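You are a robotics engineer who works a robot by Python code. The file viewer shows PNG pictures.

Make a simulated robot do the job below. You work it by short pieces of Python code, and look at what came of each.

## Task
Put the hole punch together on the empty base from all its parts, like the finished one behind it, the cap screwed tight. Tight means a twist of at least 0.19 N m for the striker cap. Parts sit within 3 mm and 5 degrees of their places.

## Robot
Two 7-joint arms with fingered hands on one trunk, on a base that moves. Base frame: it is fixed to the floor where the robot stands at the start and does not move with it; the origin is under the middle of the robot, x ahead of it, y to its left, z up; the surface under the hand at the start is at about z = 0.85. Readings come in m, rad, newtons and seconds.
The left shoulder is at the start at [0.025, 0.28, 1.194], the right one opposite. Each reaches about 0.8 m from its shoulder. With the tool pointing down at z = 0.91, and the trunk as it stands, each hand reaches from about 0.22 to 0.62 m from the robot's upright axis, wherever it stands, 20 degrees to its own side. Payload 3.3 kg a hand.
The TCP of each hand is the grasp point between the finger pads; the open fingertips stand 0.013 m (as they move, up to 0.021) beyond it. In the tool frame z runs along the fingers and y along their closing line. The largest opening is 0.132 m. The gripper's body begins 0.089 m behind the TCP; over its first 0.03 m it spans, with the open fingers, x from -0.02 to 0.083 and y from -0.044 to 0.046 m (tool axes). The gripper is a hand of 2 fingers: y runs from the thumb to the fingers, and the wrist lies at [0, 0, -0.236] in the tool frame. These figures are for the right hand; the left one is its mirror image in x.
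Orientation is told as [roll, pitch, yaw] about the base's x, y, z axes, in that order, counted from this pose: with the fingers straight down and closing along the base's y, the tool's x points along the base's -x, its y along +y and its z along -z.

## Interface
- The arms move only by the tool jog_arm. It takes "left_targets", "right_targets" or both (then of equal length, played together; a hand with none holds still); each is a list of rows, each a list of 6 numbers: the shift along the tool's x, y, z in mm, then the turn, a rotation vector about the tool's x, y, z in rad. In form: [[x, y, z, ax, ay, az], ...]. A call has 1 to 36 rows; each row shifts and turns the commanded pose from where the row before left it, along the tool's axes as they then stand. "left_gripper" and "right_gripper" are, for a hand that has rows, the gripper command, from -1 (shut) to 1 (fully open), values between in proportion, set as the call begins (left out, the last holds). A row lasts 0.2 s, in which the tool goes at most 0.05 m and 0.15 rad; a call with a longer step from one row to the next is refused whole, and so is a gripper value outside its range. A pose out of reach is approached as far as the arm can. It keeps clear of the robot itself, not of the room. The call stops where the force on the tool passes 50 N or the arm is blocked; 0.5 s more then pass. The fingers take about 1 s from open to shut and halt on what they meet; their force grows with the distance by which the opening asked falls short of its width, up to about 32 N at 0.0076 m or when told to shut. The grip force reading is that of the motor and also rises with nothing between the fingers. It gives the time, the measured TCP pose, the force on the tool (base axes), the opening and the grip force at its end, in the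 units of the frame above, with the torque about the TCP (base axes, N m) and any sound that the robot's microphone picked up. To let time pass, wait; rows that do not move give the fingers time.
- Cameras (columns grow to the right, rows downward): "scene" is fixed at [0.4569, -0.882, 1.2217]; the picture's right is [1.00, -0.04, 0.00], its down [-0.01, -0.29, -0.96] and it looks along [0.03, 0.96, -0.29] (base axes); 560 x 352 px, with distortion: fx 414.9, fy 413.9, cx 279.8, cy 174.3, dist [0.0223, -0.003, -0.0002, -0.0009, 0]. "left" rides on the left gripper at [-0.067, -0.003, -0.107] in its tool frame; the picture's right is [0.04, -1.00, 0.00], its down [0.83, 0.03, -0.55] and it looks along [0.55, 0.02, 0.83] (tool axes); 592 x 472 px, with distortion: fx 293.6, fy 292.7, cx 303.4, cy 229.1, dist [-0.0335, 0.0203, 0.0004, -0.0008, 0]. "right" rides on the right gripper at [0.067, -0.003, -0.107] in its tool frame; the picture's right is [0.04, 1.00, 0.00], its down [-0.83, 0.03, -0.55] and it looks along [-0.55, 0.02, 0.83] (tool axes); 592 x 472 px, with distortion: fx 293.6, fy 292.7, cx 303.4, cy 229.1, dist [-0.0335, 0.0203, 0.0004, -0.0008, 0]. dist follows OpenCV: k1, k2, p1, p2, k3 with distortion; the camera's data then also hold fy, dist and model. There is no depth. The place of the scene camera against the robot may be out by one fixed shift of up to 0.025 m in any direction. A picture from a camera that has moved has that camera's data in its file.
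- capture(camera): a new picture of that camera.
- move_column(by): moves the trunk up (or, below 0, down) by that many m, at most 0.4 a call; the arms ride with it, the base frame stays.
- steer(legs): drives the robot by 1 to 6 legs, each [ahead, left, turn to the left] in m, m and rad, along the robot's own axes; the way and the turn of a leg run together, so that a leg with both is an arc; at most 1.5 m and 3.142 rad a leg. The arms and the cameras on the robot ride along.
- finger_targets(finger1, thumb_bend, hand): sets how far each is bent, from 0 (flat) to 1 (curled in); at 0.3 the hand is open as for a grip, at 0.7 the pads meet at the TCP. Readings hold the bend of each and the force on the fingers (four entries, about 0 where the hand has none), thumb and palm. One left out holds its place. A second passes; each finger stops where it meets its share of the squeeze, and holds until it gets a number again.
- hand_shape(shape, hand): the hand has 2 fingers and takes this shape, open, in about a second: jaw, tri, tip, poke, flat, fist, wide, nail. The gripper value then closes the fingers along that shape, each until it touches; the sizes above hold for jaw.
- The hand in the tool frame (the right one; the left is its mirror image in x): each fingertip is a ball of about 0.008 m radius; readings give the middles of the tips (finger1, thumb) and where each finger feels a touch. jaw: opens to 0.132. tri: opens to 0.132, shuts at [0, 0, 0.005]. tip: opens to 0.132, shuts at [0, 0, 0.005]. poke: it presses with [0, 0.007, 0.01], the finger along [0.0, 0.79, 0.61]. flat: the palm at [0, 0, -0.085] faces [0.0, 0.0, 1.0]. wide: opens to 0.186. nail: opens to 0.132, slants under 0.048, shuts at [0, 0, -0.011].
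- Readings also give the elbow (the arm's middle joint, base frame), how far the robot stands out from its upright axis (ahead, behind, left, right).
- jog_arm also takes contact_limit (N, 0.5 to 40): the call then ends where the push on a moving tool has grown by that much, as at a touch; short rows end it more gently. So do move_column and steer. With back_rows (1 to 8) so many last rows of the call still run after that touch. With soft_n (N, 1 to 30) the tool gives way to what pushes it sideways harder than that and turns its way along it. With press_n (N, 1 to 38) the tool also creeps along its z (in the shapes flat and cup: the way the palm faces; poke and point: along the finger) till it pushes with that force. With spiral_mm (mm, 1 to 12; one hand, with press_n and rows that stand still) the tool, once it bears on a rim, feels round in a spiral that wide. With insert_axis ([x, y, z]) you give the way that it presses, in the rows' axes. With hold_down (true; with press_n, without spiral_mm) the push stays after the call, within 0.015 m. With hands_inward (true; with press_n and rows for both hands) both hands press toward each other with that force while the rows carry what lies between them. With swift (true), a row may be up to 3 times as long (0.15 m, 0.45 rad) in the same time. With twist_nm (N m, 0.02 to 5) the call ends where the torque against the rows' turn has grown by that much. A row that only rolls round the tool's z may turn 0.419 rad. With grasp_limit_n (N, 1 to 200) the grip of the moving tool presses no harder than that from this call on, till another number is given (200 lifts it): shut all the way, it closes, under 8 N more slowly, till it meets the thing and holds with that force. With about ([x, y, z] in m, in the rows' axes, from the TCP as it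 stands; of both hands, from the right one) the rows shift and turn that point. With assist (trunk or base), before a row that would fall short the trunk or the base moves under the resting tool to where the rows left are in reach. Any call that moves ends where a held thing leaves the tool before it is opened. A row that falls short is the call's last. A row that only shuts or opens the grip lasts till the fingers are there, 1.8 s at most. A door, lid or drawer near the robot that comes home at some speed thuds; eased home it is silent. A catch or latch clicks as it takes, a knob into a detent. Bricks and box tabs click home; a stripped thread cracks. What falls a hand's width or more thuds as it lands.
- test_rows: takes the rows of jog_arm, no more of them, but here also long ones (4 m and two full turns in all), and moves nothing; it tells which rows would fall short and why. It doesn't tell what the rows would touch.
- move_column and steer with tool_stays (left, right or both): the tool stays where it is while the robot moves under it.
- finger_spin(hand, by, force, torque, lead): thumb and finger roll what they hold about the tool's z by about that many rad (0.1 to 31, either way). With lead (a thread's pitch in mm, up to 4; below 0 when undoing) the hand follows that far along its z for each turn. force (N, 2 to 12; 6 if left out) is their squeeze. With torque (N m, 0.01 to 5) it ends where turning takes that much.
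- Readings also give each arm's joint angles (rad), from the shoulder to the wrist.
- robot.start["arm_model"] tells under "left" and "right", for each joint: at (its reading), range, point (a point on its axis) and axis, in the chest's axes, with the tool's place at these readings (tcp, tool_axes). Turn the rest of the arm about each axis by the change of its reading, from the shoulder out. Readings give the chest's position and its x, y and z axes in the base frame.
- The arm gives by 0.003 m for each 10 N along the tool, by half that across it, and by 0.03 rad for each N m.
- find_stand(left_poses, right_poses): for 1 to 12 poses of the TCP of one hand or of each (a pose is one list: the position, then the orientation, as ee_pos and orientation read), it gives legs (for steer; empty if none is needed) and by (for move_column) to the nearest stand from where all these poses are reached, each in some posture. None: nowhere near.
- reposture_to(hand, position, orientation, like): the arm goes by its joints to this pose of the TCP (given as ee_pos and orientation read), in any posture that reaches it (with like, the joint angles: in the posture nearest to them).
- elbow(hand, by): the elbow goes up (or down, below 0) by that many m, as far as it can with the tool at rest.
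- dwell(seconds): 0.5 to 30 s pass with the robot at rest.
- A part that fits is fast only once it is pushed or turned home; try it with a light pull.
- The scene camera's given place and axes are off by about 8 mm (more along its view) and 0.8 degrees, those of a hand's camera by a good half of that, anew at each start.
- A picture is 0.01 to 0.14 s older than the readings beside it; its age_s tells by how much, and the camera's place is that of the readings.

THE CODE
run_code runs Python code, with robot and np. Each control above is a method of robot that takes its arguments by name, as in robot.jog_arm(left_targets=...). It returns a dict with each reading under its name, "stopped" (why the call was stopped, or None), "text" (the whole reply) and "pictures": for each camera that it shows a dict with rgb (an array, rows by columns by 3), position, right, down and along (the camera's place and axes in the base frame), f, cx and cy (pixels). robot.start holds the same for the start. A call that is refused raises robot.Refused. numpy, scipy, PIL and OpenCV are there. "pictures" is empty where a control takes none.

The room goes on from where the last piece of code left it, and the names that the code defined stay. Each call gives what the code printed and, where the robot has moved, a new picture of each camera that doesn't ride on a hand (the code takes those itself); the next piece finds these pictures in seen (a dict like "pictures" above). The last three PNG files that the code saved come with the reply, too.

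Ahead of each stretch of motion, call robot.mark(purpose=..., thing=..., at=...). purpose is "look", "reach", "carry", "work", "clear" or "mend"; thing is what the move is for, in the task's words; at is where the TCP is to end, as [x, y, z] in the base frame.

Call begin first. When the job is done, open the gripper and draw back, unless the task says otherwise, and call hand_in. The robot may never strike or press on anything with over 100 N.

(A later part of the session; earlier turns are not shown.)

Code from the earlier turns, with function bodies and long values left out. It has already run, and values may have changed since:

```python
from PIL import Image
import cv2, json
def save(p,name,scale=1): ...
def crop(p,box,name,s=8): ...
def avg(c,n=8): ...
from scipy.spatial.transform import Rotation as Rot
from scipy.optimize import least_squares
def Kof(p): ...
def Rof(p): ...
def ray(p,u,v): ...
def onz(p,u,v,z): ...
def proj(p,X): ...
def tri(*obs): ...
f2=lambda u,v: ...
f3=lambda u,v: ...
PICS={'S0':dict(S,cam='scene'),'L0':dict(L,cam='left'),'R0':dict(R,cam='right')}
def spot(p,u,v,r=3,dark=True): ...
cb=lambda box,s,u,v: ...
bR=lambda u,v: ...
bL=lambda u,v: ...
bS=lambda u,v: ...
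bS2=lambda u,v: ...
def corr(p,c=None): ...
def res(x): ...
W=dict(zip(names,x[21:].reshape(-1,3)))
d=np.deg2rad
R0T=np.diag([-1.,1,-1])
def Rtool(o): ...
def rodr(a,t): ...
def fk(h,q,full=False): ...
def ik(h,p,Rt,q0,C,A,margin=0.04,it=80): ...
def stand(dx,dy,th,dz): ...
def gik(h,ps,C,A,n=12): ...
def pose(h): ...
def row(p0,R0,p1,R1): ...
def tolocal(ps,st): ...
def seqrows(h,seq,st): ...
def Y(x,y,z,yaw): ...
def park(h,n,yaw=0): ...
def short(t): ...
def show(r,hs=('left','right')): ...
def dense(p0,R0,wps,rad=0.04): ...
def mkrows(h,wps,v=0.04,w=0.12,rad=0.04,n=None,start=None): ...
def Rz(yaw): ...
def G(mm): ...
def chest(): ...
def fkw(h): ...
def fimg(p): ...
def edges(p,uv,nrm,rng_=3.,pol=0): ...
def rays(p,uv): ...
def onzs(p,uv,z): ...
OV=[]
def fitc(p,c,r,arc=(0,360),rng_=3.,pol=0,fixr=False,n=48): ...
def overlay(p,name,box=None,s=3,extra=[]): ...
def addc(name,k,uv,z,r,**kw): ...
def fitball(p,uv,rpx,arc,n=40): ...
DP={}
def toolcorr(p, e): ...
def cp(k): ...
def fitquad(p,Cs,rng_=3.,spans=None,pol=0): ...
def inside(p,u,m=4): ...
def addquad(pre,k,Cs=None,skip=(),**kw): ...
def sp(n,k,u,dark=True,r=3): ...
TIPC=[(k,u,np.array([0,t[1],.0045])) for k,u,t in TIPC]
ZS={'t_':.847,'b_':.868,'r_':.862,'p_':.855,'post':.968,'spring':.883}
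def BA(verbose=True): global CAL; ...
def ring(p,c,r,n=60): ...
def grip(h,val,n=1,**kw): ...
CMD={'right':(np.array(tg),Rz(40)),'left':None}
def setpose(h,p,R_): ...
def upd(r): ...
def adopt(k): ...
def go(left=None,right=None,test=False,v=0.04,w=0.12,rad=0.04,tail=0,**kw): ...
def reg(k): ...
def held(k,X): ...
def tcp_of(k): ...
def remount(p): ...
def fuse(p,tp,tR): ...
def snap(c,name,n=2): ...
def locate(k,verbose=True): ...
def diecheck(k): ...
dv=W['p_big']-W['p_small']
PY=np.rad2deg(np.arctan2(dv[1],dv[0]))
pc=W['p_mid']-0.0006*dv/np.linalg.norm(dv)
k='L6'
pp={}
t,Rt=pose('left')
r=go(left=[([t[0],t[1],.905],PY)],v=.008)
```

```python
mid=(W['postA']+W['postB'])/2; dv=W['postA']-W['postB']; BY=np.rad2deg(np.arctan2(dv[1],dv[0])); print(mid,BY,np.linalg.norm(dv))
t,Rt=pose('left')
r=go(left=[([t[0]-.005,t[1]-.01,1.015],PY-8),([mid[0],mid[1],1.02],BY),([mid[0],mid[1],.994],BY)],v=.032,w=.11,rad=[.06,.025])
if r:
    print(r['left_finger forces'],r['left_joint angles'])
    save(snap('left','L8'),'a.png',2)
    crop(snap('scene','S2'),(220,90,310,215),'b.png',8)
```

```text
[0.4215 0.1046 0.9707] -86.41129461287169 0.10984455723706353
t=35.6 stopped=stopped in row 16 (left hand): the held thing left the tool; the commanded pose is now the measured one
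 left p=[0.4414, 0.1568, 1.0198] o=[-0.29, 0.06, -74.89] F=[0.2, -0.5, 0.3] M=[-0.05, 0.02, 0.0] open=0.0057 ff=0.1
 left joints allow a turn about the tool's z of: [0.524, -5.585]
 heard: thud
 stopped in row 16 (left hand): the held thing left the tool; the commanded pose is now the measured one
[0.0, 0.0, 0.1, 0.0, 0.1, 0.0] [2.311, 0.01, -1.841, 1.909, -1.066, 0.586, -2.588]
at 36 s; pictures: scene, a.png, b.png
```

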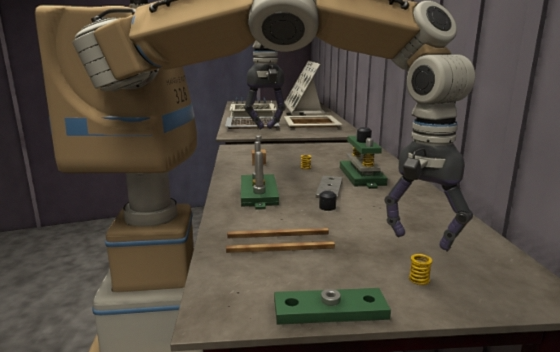

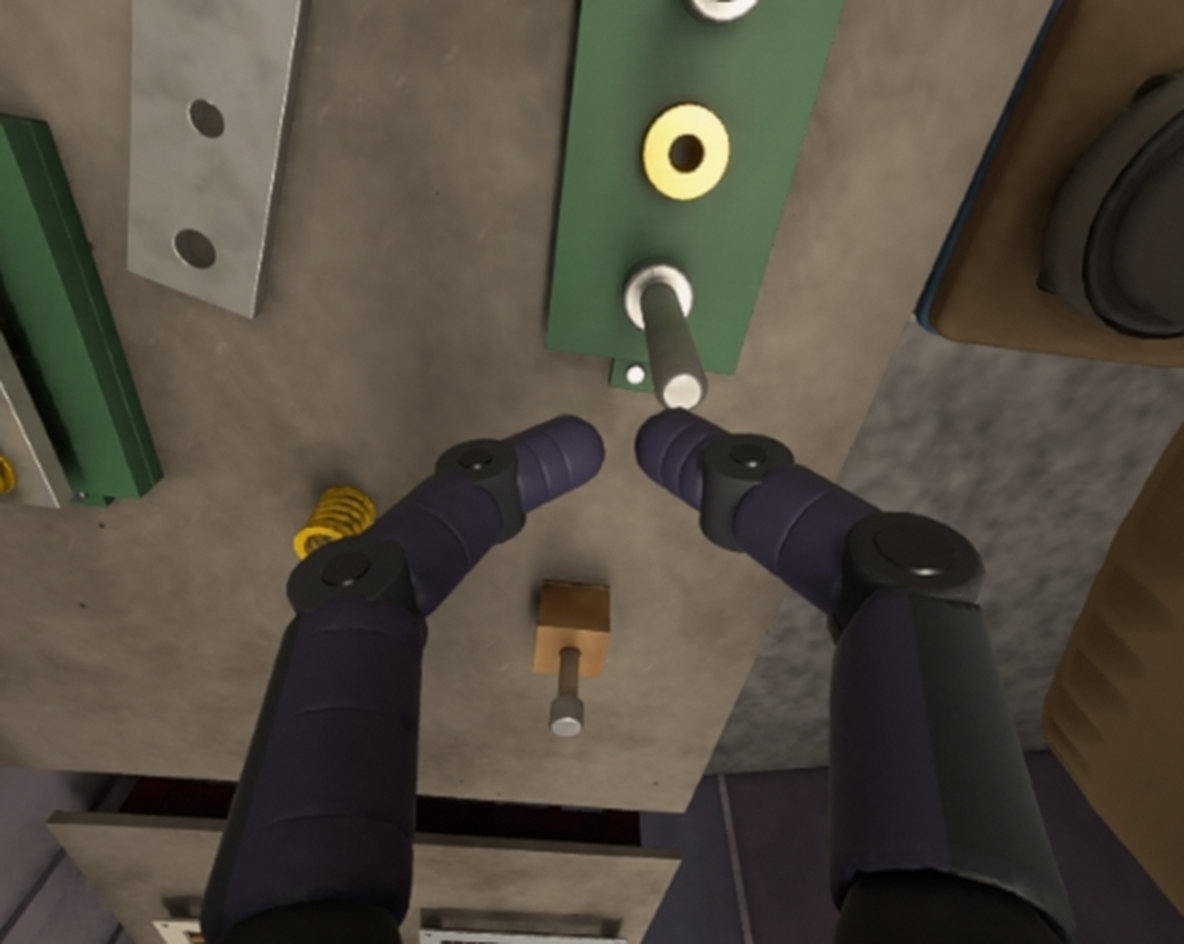

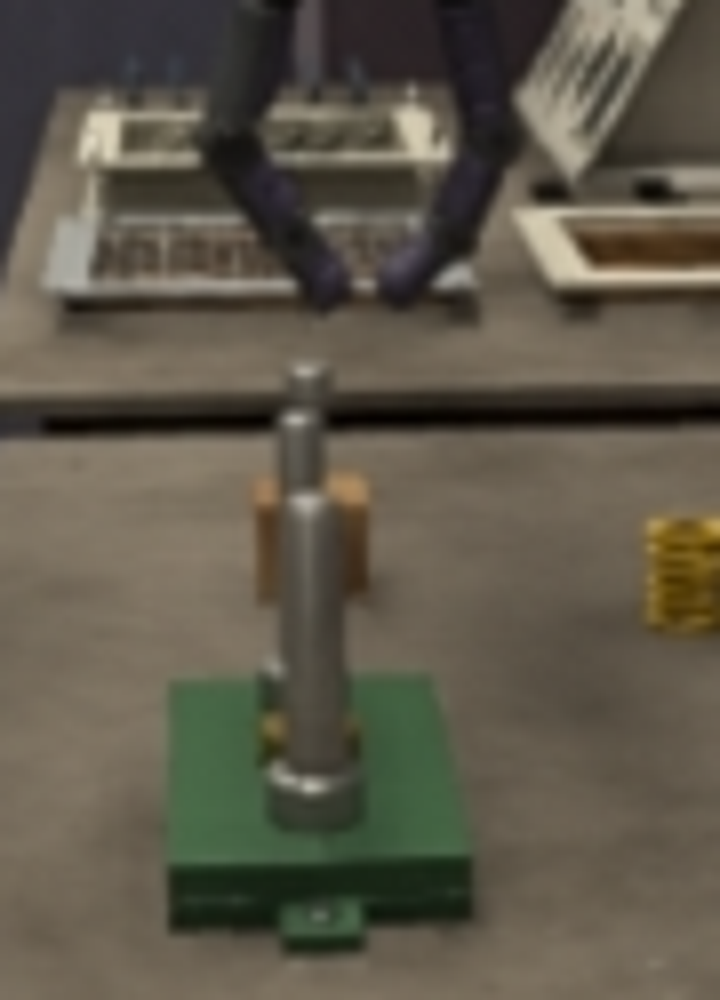

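```python
k='L8'
addquad('b_',k,rng_=4,spans=[[(.3,.7)],[(.4,.94)],[(.05,.3),(.8,.95)],[(.05,.6)]],skip=(1,2),pol=(1,-1,1))
addc('postB',k,f2(682,391),ZS['post'],.0058,pol=-1); addc('pin',k,f2(567,725),.9388,.008,pol=-1); addc('screwB',k,f2(635,374),.858,.004,pol=-1)
OV.clear(); locate(k); p=cp(k)
cs,_,e,_=fitc(p,onz(p,*f2(194,248),ZS['p_']),.0085,pol=1); cm,_,e2,_=fitc(p,onz(p,*f2(206,118),ZS['p_']),.0065,pol=1)
print(cs,cm,np.linalg.norm(cs-cm),np.rad2deg(np.arctan2(*(cm-cs)[1::-1])),e,e2)
c,r_,e,u=fitc(p,onz(p,*f2(686,152),.8845),.0155,pol=-1); print('die',c,r_*2,W['b_recess'])
OV.clear()
S2=PICS['S2']; A_=PICS['S0']['rgb'][110:300,215:450]; B_=S2['rgb'][110:300,215:450]
Image.fromarray(np.hstack([A_,B_])).resize((470*4,190*4),Image.BICUBIC).save('a.png')
def rect(p,c,yaw,z,s=6):
    ex=np.array([np.cos(d(yaw)),np.sin(d(yaw)),0]); ey=np.array([-ex[1],ex[0],0])
    a,b=np.meshgrid(np.arange(-85*s,85*s)/s/1000,-np.arange(-32*s,32*s)/s/1000)
    X=np.array([c[0],c[1],z])+a[...,None]*ex+b[...,None]*ey; uv=proj(p,X.reshape(-1,3)).reshape(*a.shape,2).astype(np.float32)
    return cv2.remap(p['rgb'],uv[...,0],uv[...,1],cv2.INTER_CUBIC)
def hp(I,s=50,g=8):
    f=np.log(I.astype(np.float32).mean(2)+5); m=np.zeros_like(f); m[40:-40,50:-50]=1; m*=(I.mean(2)>95)
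    lo=cv2.GaussianBlur(f*m,(0,0),s)/(cv2.GaussianBlur(m,(0,0),s)+1e-6); return np.clip(128+255*g*(cv2.GaussianBlur(f,(0,0),2)-lo)*m,0,255).astype(np.uint8)
PYn=np.rad2deg(np.arctan2(*(cm-cs)[1::-1]))
I1=rect(cp('L2'),W['p_mid'],PY,ZS['p_']); I3=rect(cp('L4'),W['p_mid'],PY,ZS['p_']); I2=rect(p,cm,PYn,ZS['p_'])
Image.fromarray(np.vstack([hp(I1,g=6),hp(I3,g=4),hp(I2,g=6)])).save('b.png')
Image.fromarray(np.vstack([I1,I3,I2])).save('c.png')
```

```text
b_ L8 sides [182.3  89.2 182.8  88.8] [0.422  0.1061 0.8711]
postB L8 [0.4189 0.162  0.9707] dia 11.1 err 0.21
pin L8 [0.4143 0.3875 0.9388] dia 16.8 err 0.27
screwB L8 [0.4157 0.2099 0.858 ] dia 8.6 err 0.13
L8 tcp [0.4414 0.1554 1.0202] [ -0.3833  -0.0006 -74.9469] dp [-0.0007 -0.0026  0.0001 -0.0008  0.0004 -0.0004] {'b_c3': [-0.9, -0.7], 'b_c4': [0.5, 0.1], 'postB': [0.1, -0.0], 'pin': [-0.1, -0.0], 'screwB': [0.2, 0.1]}
[0.6198 0.1883 0.8587] [0.6073 0.1345 0.8587] 0.055198716354959064 -103.07500097950083 0.05018150677465126 0.10642376517377458
die [0.4225 0.1042 0.8845] 0.03129109787079488 [0.4217 0.1047 0.871 ]
at 36 s; pictures: a.png, b.png, c.png
```

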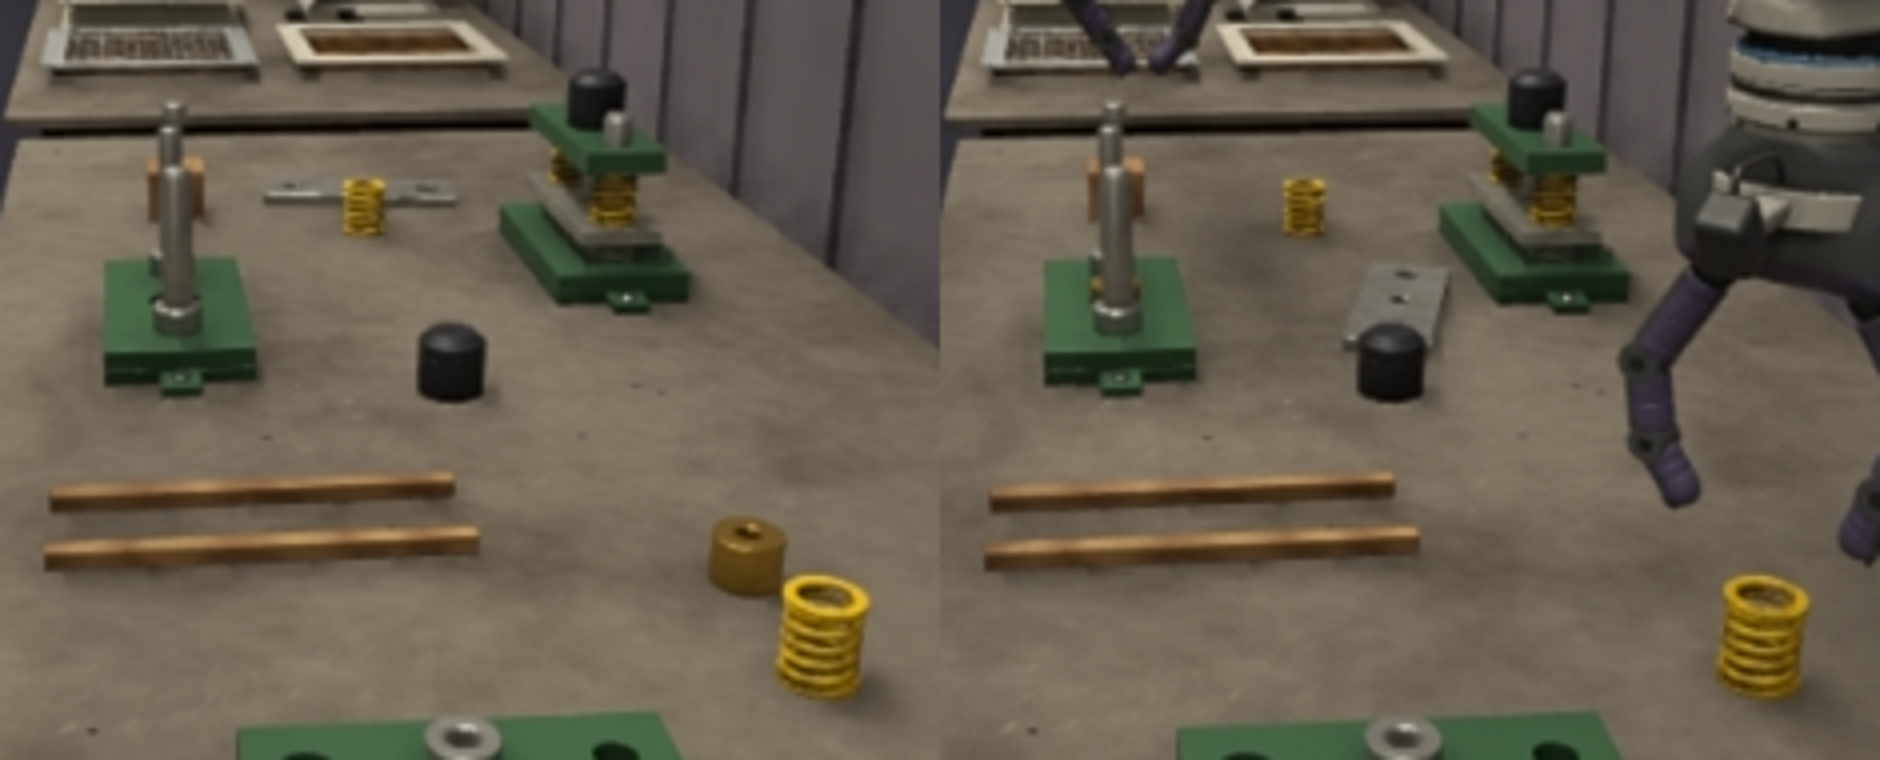

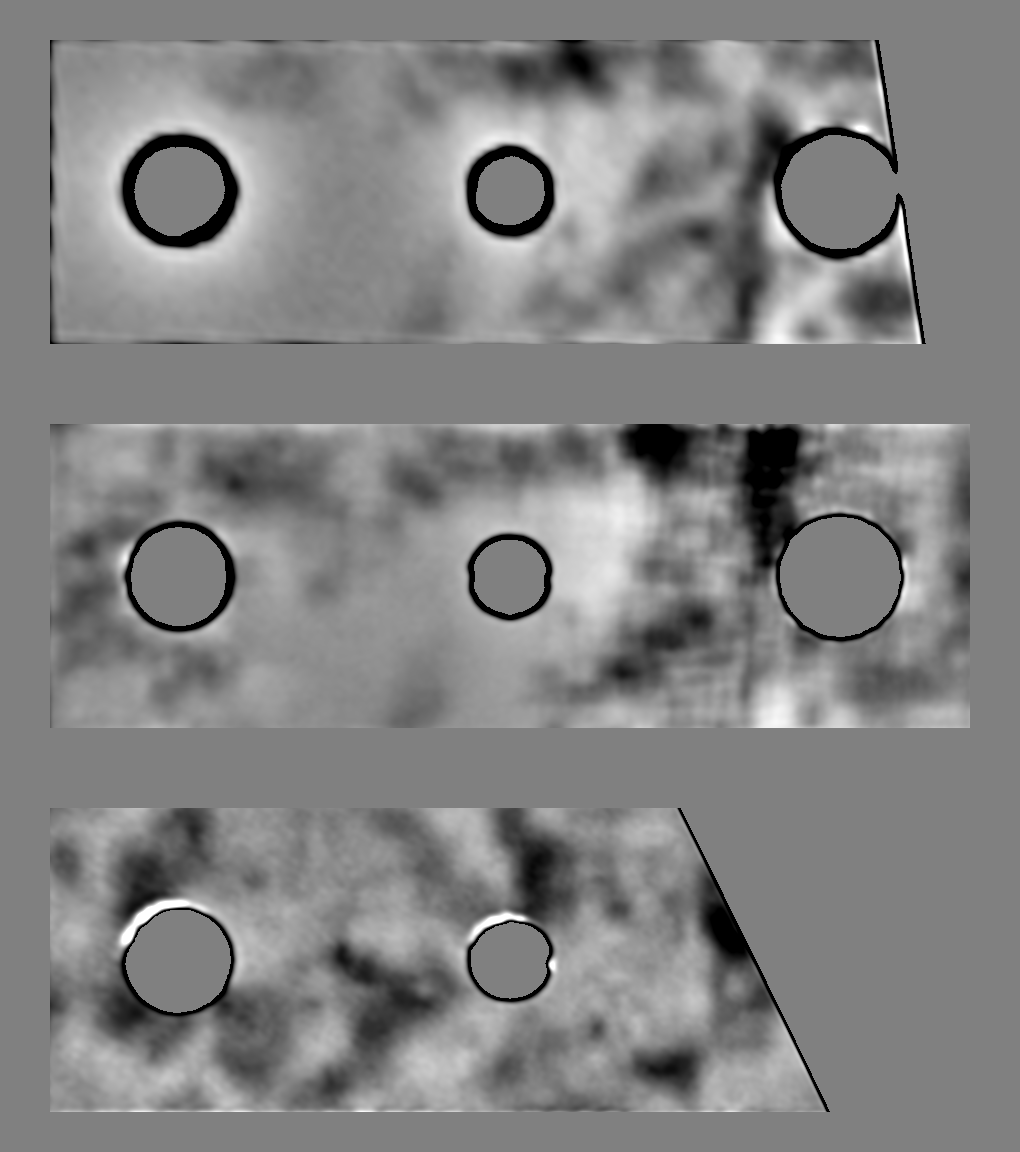

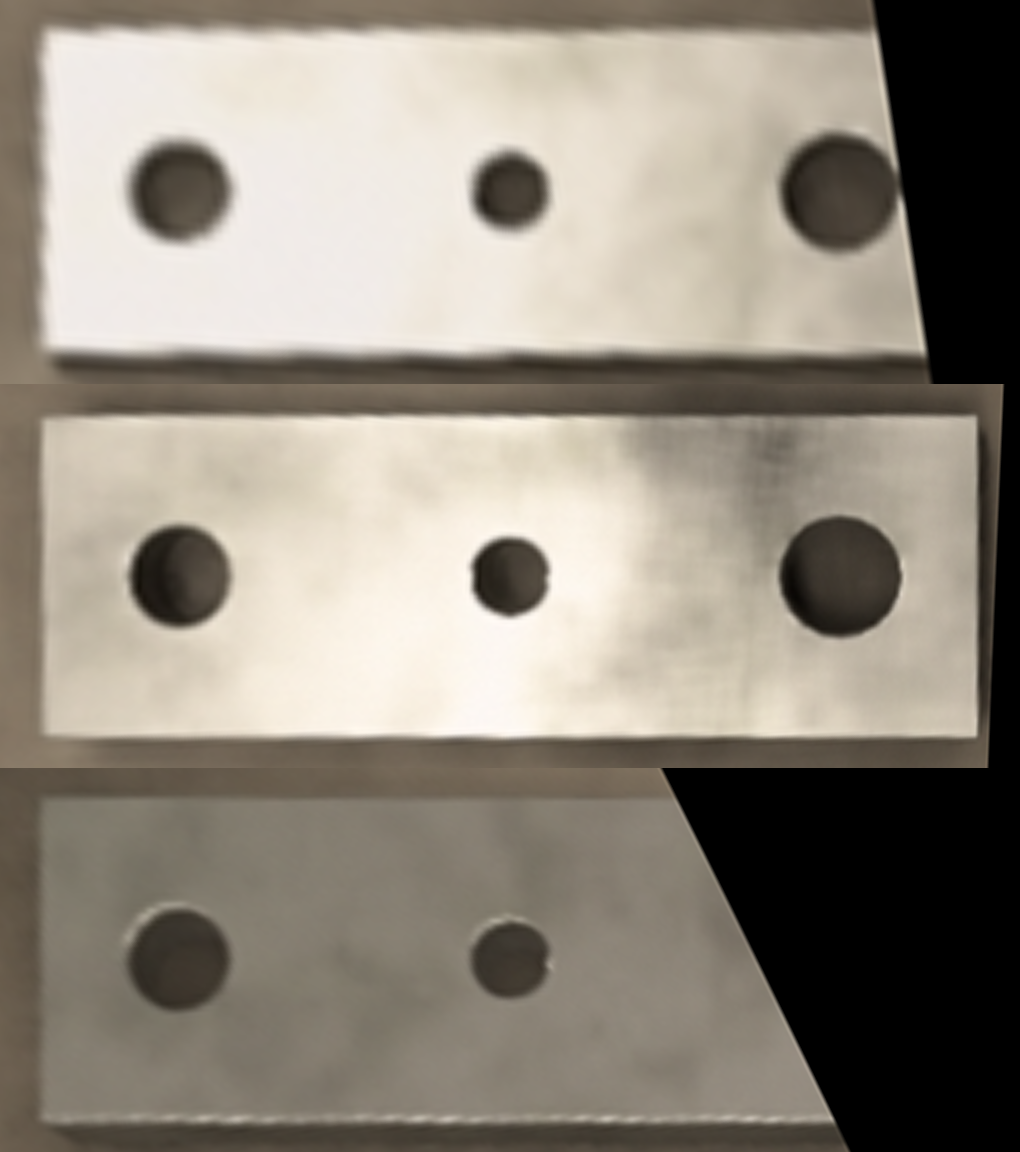

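```python
def platemodel(holes,Lh,Wh,sx=((.06,.40),(.60,.94))):
    pts=[];tan=[]
    for x,r in holes:
        a=np.linspace(0,2*np.pi,36,endpoint=False); pts.append(np.c_[x+r*np.cos(a),r*np.sin(a),0*a]); tan.append(np.c_[np.sin(a),-np.cos(a),0*a])
    t=np.concatenate([np.linspace(a,b,18) for a,b in sx])*2-1; u=np.linspace(-.85,.85,18)
    for s in (1,-1):
        pts.append(np.c_[t*Lh,0*t+s*Wh,0*t]); tan.append(np.tile([-s,0,0.],(len(t),1)))
        pts.append(np.c_[0*u+s*Lh,u*Wh,0*u]); tan.append(np.tile([0,s,0.],(len(u),1)))
    return np.vstack(pts),np.vstack(tan)
PLATE=platemodel([(.055,.01015),(0,.0066),(-.055,.0084)],.078,.0268)
def fit6(p,model,c,Rm,rngs=(6,3,1.5,1.5),pol=0,flat=False):
    """model frame: x toward the large hole, z up, origin in the middle of the top face"""
    M,T=model; c=np.array(c,float)
    for rg in rngs:
        X=c+M@Rm.T; uv=proj(p,X); tn=proj(p,X+1e-4*T@Rm.T)-uv; N=np.c_[-tn[:,1],tn[:,0]]; N/=np.linalg.norm(N,axis=1)[:,None]
        e,ok=edges(p,uv,N,rg,pol)
        def f(x):
            r=((proj(p,c+x[:3]+M[ok]@(Rot.from_rotvec(x[3:]).as_matrix()@Rm).T)-e[ok])*N[ok]).sum(1)
            return np.r_[r,x[2:5]*(1e5 if flat else 0)]
        s=least_squares(f,np.zeros(6),loss='cauchy',f_scale=.3*max(1,rg/2),x_scale=[1e-3]*3+[1e-2]*3); c=c+s.x[:3]; Rm=Rot.from_rotvec(s.x[3:]).as_matrix()@Rm
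    OV.append((proj(p,c+M@Rm.T),None)); return c,Rm,float(np.median(np.abs(s.fun))),int(ok.sum())
eul=lambda M:Rot.from_matrix(M).as_euler('xyz',degrees=True)
for k in ('L6','L7'):
    t,Rt=tcp_of(k); c,Rm,e,n=fit6(cp(k),PLATE,t+Rt@[-.0003,.0005,.0052],Rt@R0T); print(k,held(k,c),eul((Rt@R0T).T@Rm),e,n)
OV.clear()
p=cp('R2')
for u in ((431,37),(454,358),(536,45),(535,364)): print('rail top',onz(p,*f2(*u),.859))
for a,b in (((454,358),(978,120)),((535,364),(1088,256))): print(tri((p,*f2(*a)),(cp('R3'),*f2(*((978,109) if a[0]==454 else (1082,246))))))
def T_(x,y,z,yaw,tilt=0):
    # tilt about the closing line; + puts the wrist toward -y
    Rm=Rz(yaw); ax=Rm[:,1]*np.sign(Rm[0,1]); return [x,y,z]+list(Rot.from_matrix(Rot.from_rotvec(ax*d(tilt)).as_matrix()@Rm@R0T).as_euler('xyz'))
def tst(seq,h='right',other=None):
    o='left' if h=='right' else 'right'; rows=seqrows(h,seq,(0,0,0,0)); a={h+'_targets':rows}
    if other is not None: a[o+'_targets']=seqrows(o,[other],(0,0,0,0))+[[0]*6]*(len(rows)-1)
    try: return short(robot.test_rows(**a)['text'])[:260]
    except Exception as e: return str(e)
LW=Y(.559,.329,.95,-45)
for tl in (0,15,22,30): print(tl,tst([T_(.62,-.1,1.0,65,tl),T_(.607,.1345,.93,77,tl),T_(.607,.1345,.862,77,tl),T_(.53,0,.90,85,tl),T_(.49,-.172,.875,93.6,tl)],other=LW))
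for seq in ([Y(.49,-.172,.87,93.6),Y(.49,-.172,1.01,93.6),Y(.4215,.1046,1.01,93.6),Y(.4215,.1046,.895,93.6)],
            [Y(.49,-.172,.95,0),Y(.49,-.172,.87,-86.4),Y(.49,-.172,1.01,-86.4),Y(.46,-.05,1.01,0),Y(.4215,.1046,1.01,93.6),Y(.4215,.1046,.895,93.6)],
            [Y(.49,-.172,.87,93.6),Y(.49,-.172,1.01,180),Y(.46,-.05,1.01,273.6),Y(.4215,.1046,1.01,273.6),Y(.4215,.1046,.895,273.6)]): print(tst(seq,other=LW))
```

```text
L6 [-0.0001  0.0005  0.0055] [-0.158   0.1404  0.0109] 0.11596444855350746 215
L7 [-0.0001  0.0006  0.0061] [-0.4526  1.1823  0.0596] 0.1503670013506257 216
rail top [ 0.3723 -0.2079  0.859 ]
rail top [ 0.569  -0.1966  0.859 ]
rail top [ 0.3685 -0.1486  0.859 ]
rail top [ 0.5662 -0.1365  0.859 ]
(array([ 0.5694, -0.1966,  0.8585]), [0.0002, 0.0002])
(array([ 0.5663, -0.1369,  0.8579]), [0.0005, 0.0005])
0 right hand would fall short: row 2, 3, 4 (row 2: the arm would meet the robot's body; short by 0.058 m and 0.035 rad; another posture of the arm reaches the last pose; with assist the robot looks for a place from which the rows are in reach)
15 every row is in reach
22 every row is in reach
30 every row is in reach
every row is in reach
right hand would fall short: row 3 (row 3: joint 5, 7 at its end (1 is at the shoulder); short by 0.07 m and 0.0 rad; the last pose is in reach with the trunk moved by 0.2 m; with assist the robot looks for a place from which the rows are in reach)
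every row is in reach
at 36 s; pictures: scene
```

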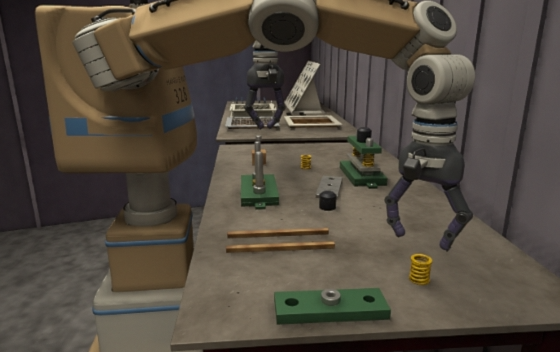

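```python
p=cp('L8'); print('finished base corners',onz(p,*f2(24,117),.871),onz(p,*f2(141,496),.871))
adopt('L8'); adopt('R10')
def RT(yaw,tilt): return Rtool(T_(0,0,0,yaw,tilt)[3:])
TILT=17; yw=PYn+180; s2=W['spring2']
robot.mark(purpose='mend',thing='steel plate',at=[cm[0],cm[1],.90])
r=go(right=[([.66,-.22,.98],RT(56,4)),([.607,.10,.965],RT(yw,TILT)),([cm[0],cm[1],.90],RT(yw,TILT))],left=[([.53,.29,1.02],-50),([s2[0],s2[1],.935],-45)],rad=[.06,.04],right_gripper=G(70),left_gripper=G(56))
if r:
    save(snap('right','R11'),'a.png',2); save(snap('left','L9'),'b.png',2)
```

```text
finished base corners [0.666  0.1468 0.871 ] [0.6622 0.3281 0.871 ]
t=39.9 stopped=None
 left p=[0.5589, 0.331, 0.9341] o=[0.29, -0.23, -45.32] F=[0.5, 0.2, 0.0] M=[-0.01, 0.0, -0.02] open=0.0556 ff=0.1
 right p=[0.6054, 0.1342, 0.901] o=[-0.06, -16.73, 76.95] F=[-0.1, 0.1, -0.5] M=[-0.03, 0.0, 0.02] open=0.07 ff=0.0
 left joints allow a turn about the tool's z of: [0.349, -5.76]
 right joints allow a turn about the tool's z of: [3.142, -3.491]
at 40 s; pictures: scene, a.png, b.png
```

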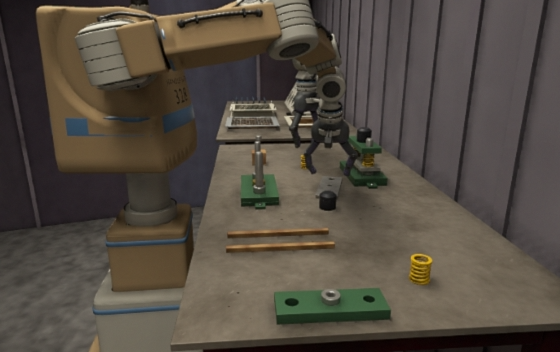

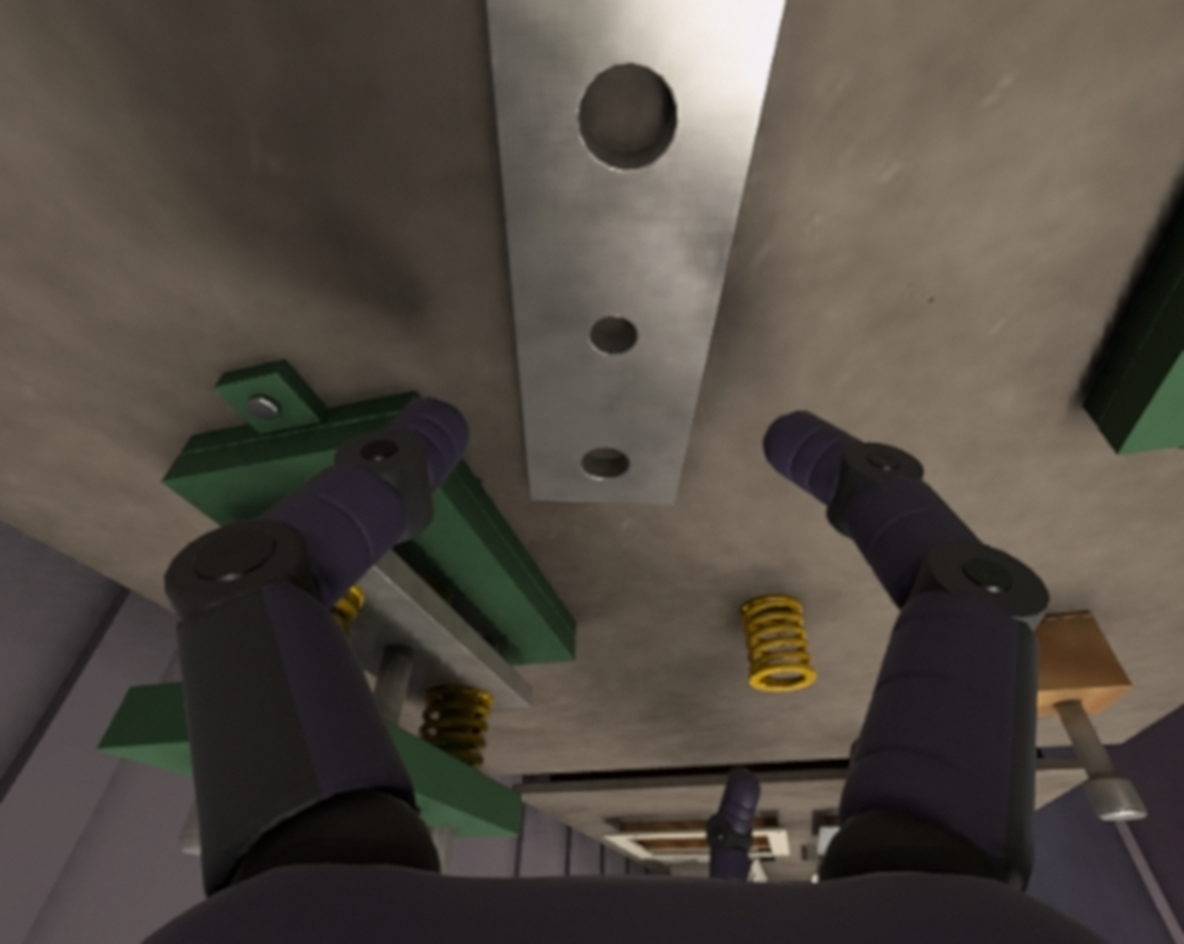

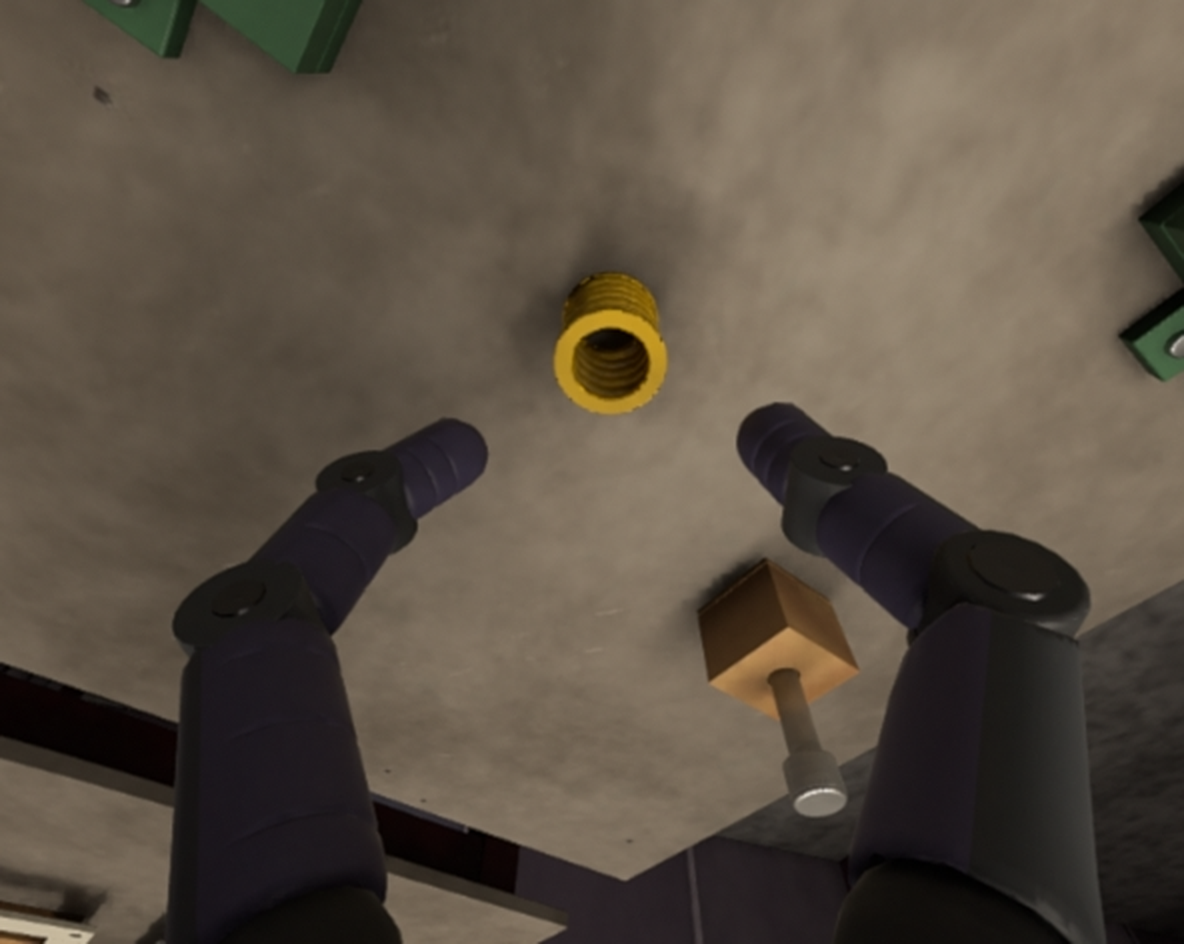

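```python
k='R11'; p=cp(k); RZ=lambda a:Rot.from_euler('z',a,degrees=True).as_matrix()
c,Rm,e,n=fit6(p,PLATE,[cm[0],cm[1],ZS['p_']],RZ(PYn)); print(c,eul(Rm),e,n)
cf,Rf,e,n=fit6(p,PLATE,[c[0],c[1],ZS['p_']],RZ(eul(Rm)[2]),flat=True); print(cf,eul(Rf),e,n); OV.clear()
def rect6(p,c,Rm,s=6):
    a,b=np.meshgrid(np.arange(-85*s,85*s)/s/1000,-np.arange(-32*s,32*s)/s/1000)
    X=c+a[...,None]*Rm[:,0]+b[...,None]*Rm[:,1]; uv=proj(p,X.reshape(-1,3)).reshape(*a.shape,2).astype(np.float32)
    return cv2.remap(p['rgb'],uv[...,0],uv[...,1],cv2.INTER_CUBIC)
a_,b_=np.meshgrid(np.arange(-510,510)/6,-np.arange(-192,192)/6)
MK=(abs(a_)<75)&(abs(b_)<24)&(np.hypot(a_-55,b_)>13)&(np.hypot(a_,b_)>9.5)&(np.hypot(a_+55,b_)>11.5)
def tex(I,s1=5,s2=22):
    f=np.log(I.astype(np.float32).mean(2)+5); m=(MK&(I.mean(2)>30)).astype(np.float32); m=cv2.erode(m,np.ones((7,7)))
    bl=lambda s:cv2.GaussianBlur(f*m,(0,0),s)/(cv2.GaussianBlur(m,(0,0),s)+1e-6)
    h=(bl(s1)-bl(s2))*m; sd=np.sqrt(cv2.GaussianBlur(h*h,(0,0),50)/(cv2.GaussianBlur(m,(0,0),50)+1e-6))+1e-3
    return h/sd
t,Rt=tcp_of('L6'); c6,R6,_,_=fit6(cp('L6'),PLATE,t+Rt@[-.0003,.0005,.0052],Rt@R0T); OV.clear()
TX={'L2':tex(I1),'L4':tex(I3),'L6':tex(rect6(cp('L6'),c6,R6)),'L8':tex(I2),'R11':tex(rect6(p,c,Rm))}
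def cc(a,b):
    m=(a!=0)&(b!=0); return round(float(np.corrcoef(a[m],b[m])[0,1]),2)
for a in TX: print(a,[(b,cc(TX[a],TX[b]),cc(TX[a],TX[b][::-1])) for b in TX if b!=a])
Image.fromarray(np.vstack([np.clip(128+45*TX[a],0,255).astype(np.uint8) for a in ('L4','L6','L8','R11')])).save('a.png')
```

```text
[0.6063 0.1337 0.8584] [   0.4268    0.1672 -103.643 ] 0.14073823773367067 198
[0.6063 0.1335 0.8587] [   0.        0.     -103.6424] 0.17853147516421491 198
L2 [('L4', 0.68, 0.03), ('L6', 0.5, 0.03), ('L8', 0.0, 0.13), ('R11', -0.01, 0.01)]
L4 [('L2', 0.68, 0.03), ('L6', 0.66, 0.14), ('L8', -0.04, 0.14), ('R11', -0.06, 0.05)]
L6 [('L2', 0.5, 0.03), ('L4', 0.66, 0.14), ('L8', -0.03, 0.12), ('R11', -0.08, -0.05)]
L8 [('L2', 0.0, 0.13), ('L4', -0.04, 0.14), ('L6', -0.03, 0.12), ('R11', 0.74, 0.01)]
R11 [('L2', -0.01, 0.01), ('L4', -0.06, 0.05), ('L6', -0.08, -0.05), ('L8', 0.74, 0.01)]
at 40 s; pictures: a.png
```

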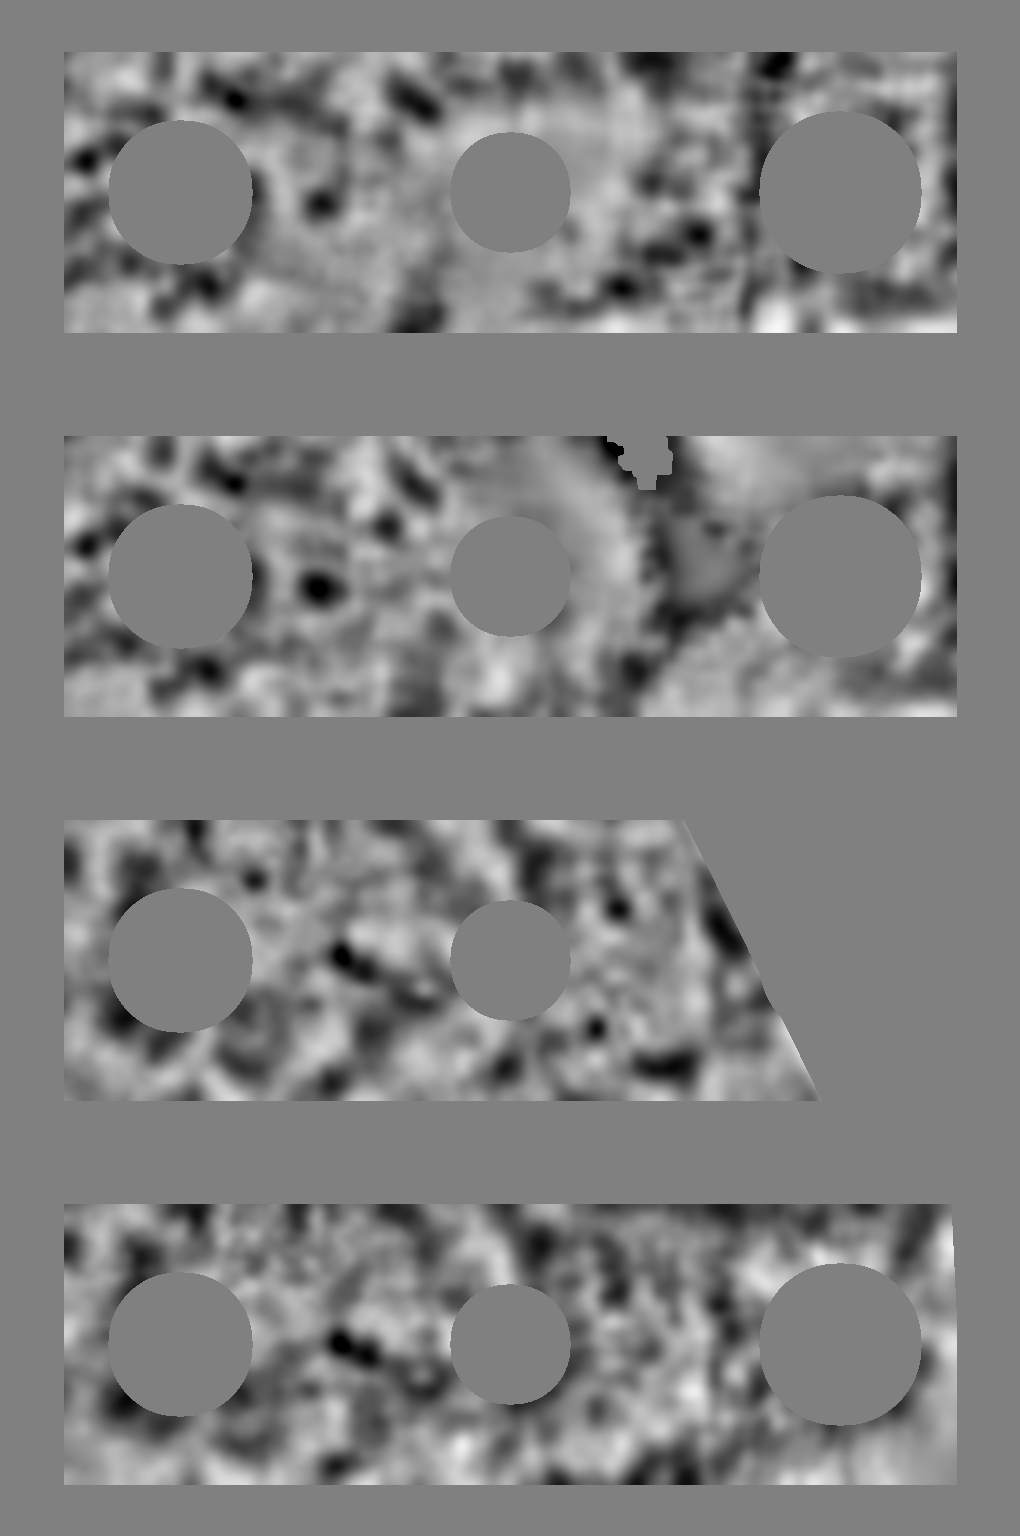

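```python
DP[k]=np.zeros(6); adopt('R11'); yw=eul(Rf)[2]+180; Rg=RT(yw,TILT)
com=cf-0.0006*Rf[:,0]; tg=np.array([com[0],com[1],.8590])-0.0047*Rg[:,2]; print(tg)
robot.mark(purpose='mend',thing='steel plate',at=list(tg))
r=go(right=[(tg+[0,0,.008],Rg)],v=.015)
r=go(right=[(tg-[0,0,.003],Rg)],v=.004,contact_limit=4)
ax=[float(z) for z in Rg.T@[0,0,-1]]
r=upd(robot.jog_arm(right_targets=[[0]*6]*3,press_n=10,insert_axis=ax)); CMD['right']=None; upd(r); show(r,('right',)); print(r['right_fingertips'],r['right_finger forces'])
r=grip('right',-1,grasp_limit_n=20,press_n=10,insert_axis=ax)
k='R12'; snap('right',k); DP[k]=np.zeros(6); p=cp(k)
c,Rm,e,n=fit6(p,PLATE,cf,Rf); print(c,eul(Rm),e,n,'top in tool',held(k,c))
t,Rt=tcp_of(k); print('ball centres',[t+Rt@np.array(q) for q in r['right_fingertips']],t)
overlay(p,'a.png',None,2)
```

```text
[0.6061 0.1328 0.8635]
t=41.1 stopped=None
 right p=[0.6077, 0.1332, 0.8738] o=[0.17, -17.19, 76.32] F=[-0.6, 0.1, -0.4] M=[0.01, 0.0, 0.02] open=0.07 ff=0.2
 right joints allow a turn about the tool's z of: [3.316, -3.491]
t=42.8 stopped=stopped in row 5 (right hand): the force on the tool changed by as much as was asked; the commanded pose now lies on the row's line, as far along as the tool got
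 right p=[0.6079, 0.1334, 0.8638] o=[0.4, -17.13, 76.43] F=[-0.8, -0.6, 0.9] M=[0.03, 0.14, -0.01] open=0.07 ff=0.0
 right_touch: [[0.0053, 0.0451, 0.0145], None]
 right joints allow a turn about the tool's z of: [3.316, -3.491]
 stopped in row 5 (right hand): the force on the tool changed by as much as was asked; the commanded pose now lies on the row's line, as far along as the tool got
t=43.6 stopped=None
 right p=[0.6079, 0.1333, 0.8638] o=[0.57, -17.36, 76.32] F=[-0.2, -0.4, 11.0] M=[0.02, 0.25, 0.01] open=0.0701 ff=0.2
 left_mean force: [0.25, -0.02, -0.31]
 right_mean force: [-0.45, 0.29, 7.0]
 right_touch: [[0.0054, 0.0443, 0.0141], [0.0044, -0.0478, 0.0128]]
 right joints allow a turn about the tool's z of: [3.316, -3.491]
[[-0.0001, 0.0425, 0.0054], [0.0004, -0.044, 0.0045]] [8.1, 0.0, 0.1, 0.1, 2.4, 0.1]
t=44.3 stopped=None
 right p=[0.6083, 0.1332, 0.8638] o=[0.4, -17.42, 76.38] F=[-0.8, 0.7, 9.9] M=[0.0, 0.11, 0.0] open=0.0662 ff=0.1
 right_touch: [[0.0048, 0.044, 0.0138], [0.0051, -0.044, 0.0132]]
 right joints allow a turn about the tool's z of: [3.316, -3.491]
 tips [[-0.0001, 0.0425, 0.0054], [0.0004, -0.0398, 0.0038]] [5.6, 0.0, 0.1, 0.1, 3.7, 0.1]
[0.6065 0.1344 0.8588] [   0.2019    0.1459 -103.5959] 0.17378270335897483 214 top in tool [0.001  0.0009 0.0054]
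ball centres [array([0.5662, 0.1451, 0.8593]), array([0.646 , 0.125 , 0.8602])] [0.6072 0.1335 0.8642]
at 44 s; pictures: scene, a.png
```

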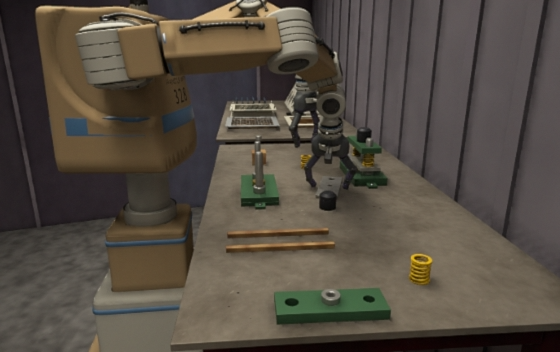

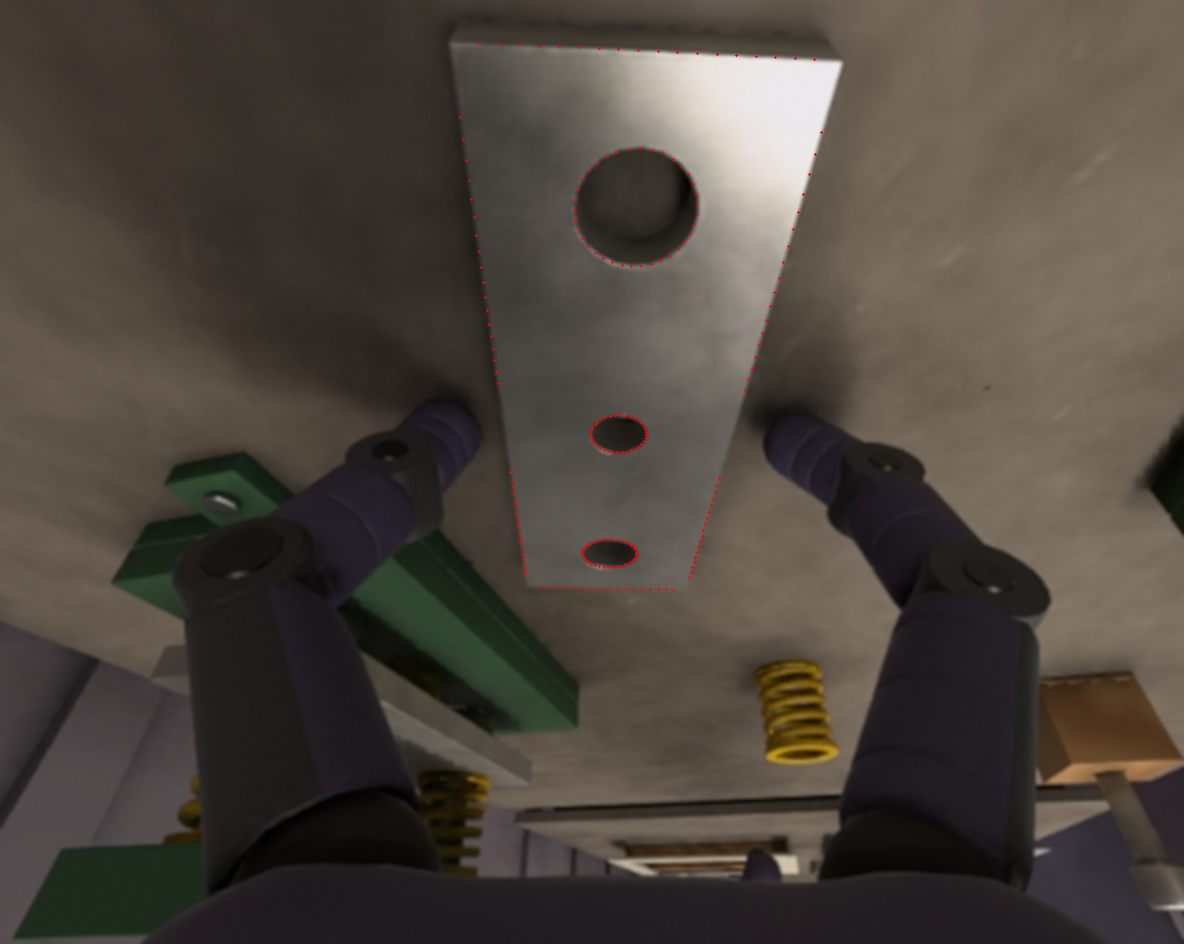

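```python
r=upd(robot.jog_arm(right_targets=[[0]*6]*4,press_n=2,insert_axis=ax,right_gripper=-1,grasp_limit_n=20)); show(r,('right',)); print(r['right_fingertips'],r['right_finger forces'])
k='R13'; snap('right',k); DP[k]=np.zeros(6); p=cp(k)
c,Rm,e,n=fit6(p,PLATE,cf,Rf); print(c,eul(Rm),e,n,'top in tool',held(k,c))
t,Rt=tcp_of(k); print('ball centres',[t+Rt@np.array(q) for q in r['right_fingertips']],t)
overlay(p,'a.png',None,2)
```

```text
t=45.6 stopped=None
 right p=[0.6086, 0.1342, 0.8658] o=[0.29, -17.13, 76.38] F=[1.7, -0.6, 2.0] M=[0.02, 0.02, 0.03] open=0.0498 ff=19.9
 left_mean force: [0.29, 0.11, -0.25]
 right_mean force: [1.5, -0.12, 3.05]
 right_touch: [[0.0008, 0.0305, 0.0047], [0.0002, -0.0237, 0.0051]]
 right joints allow a turn about the tool's z of: [3.316, -3.491]
[[-0.0001, 0.0349, 0.0038], [-0.0001, -0.0301, 0.0041]] [17.0, 0.0, 0.1, 0.0, 17.7, 0.0]
[0.6047 0.1349 0.8592] [   0.0295    0.0877 -103.8003] 0.1735901489802891 214 top in tool [0.0007 0.0034 0.0054]
ball centres [array([0.5742, 0.1426, 0.8611]), array([0.6374, 0.1274, 0.8605])] [0.6079 0.1332 0.8646]
at 46 s; pictures: scene, a.png
```

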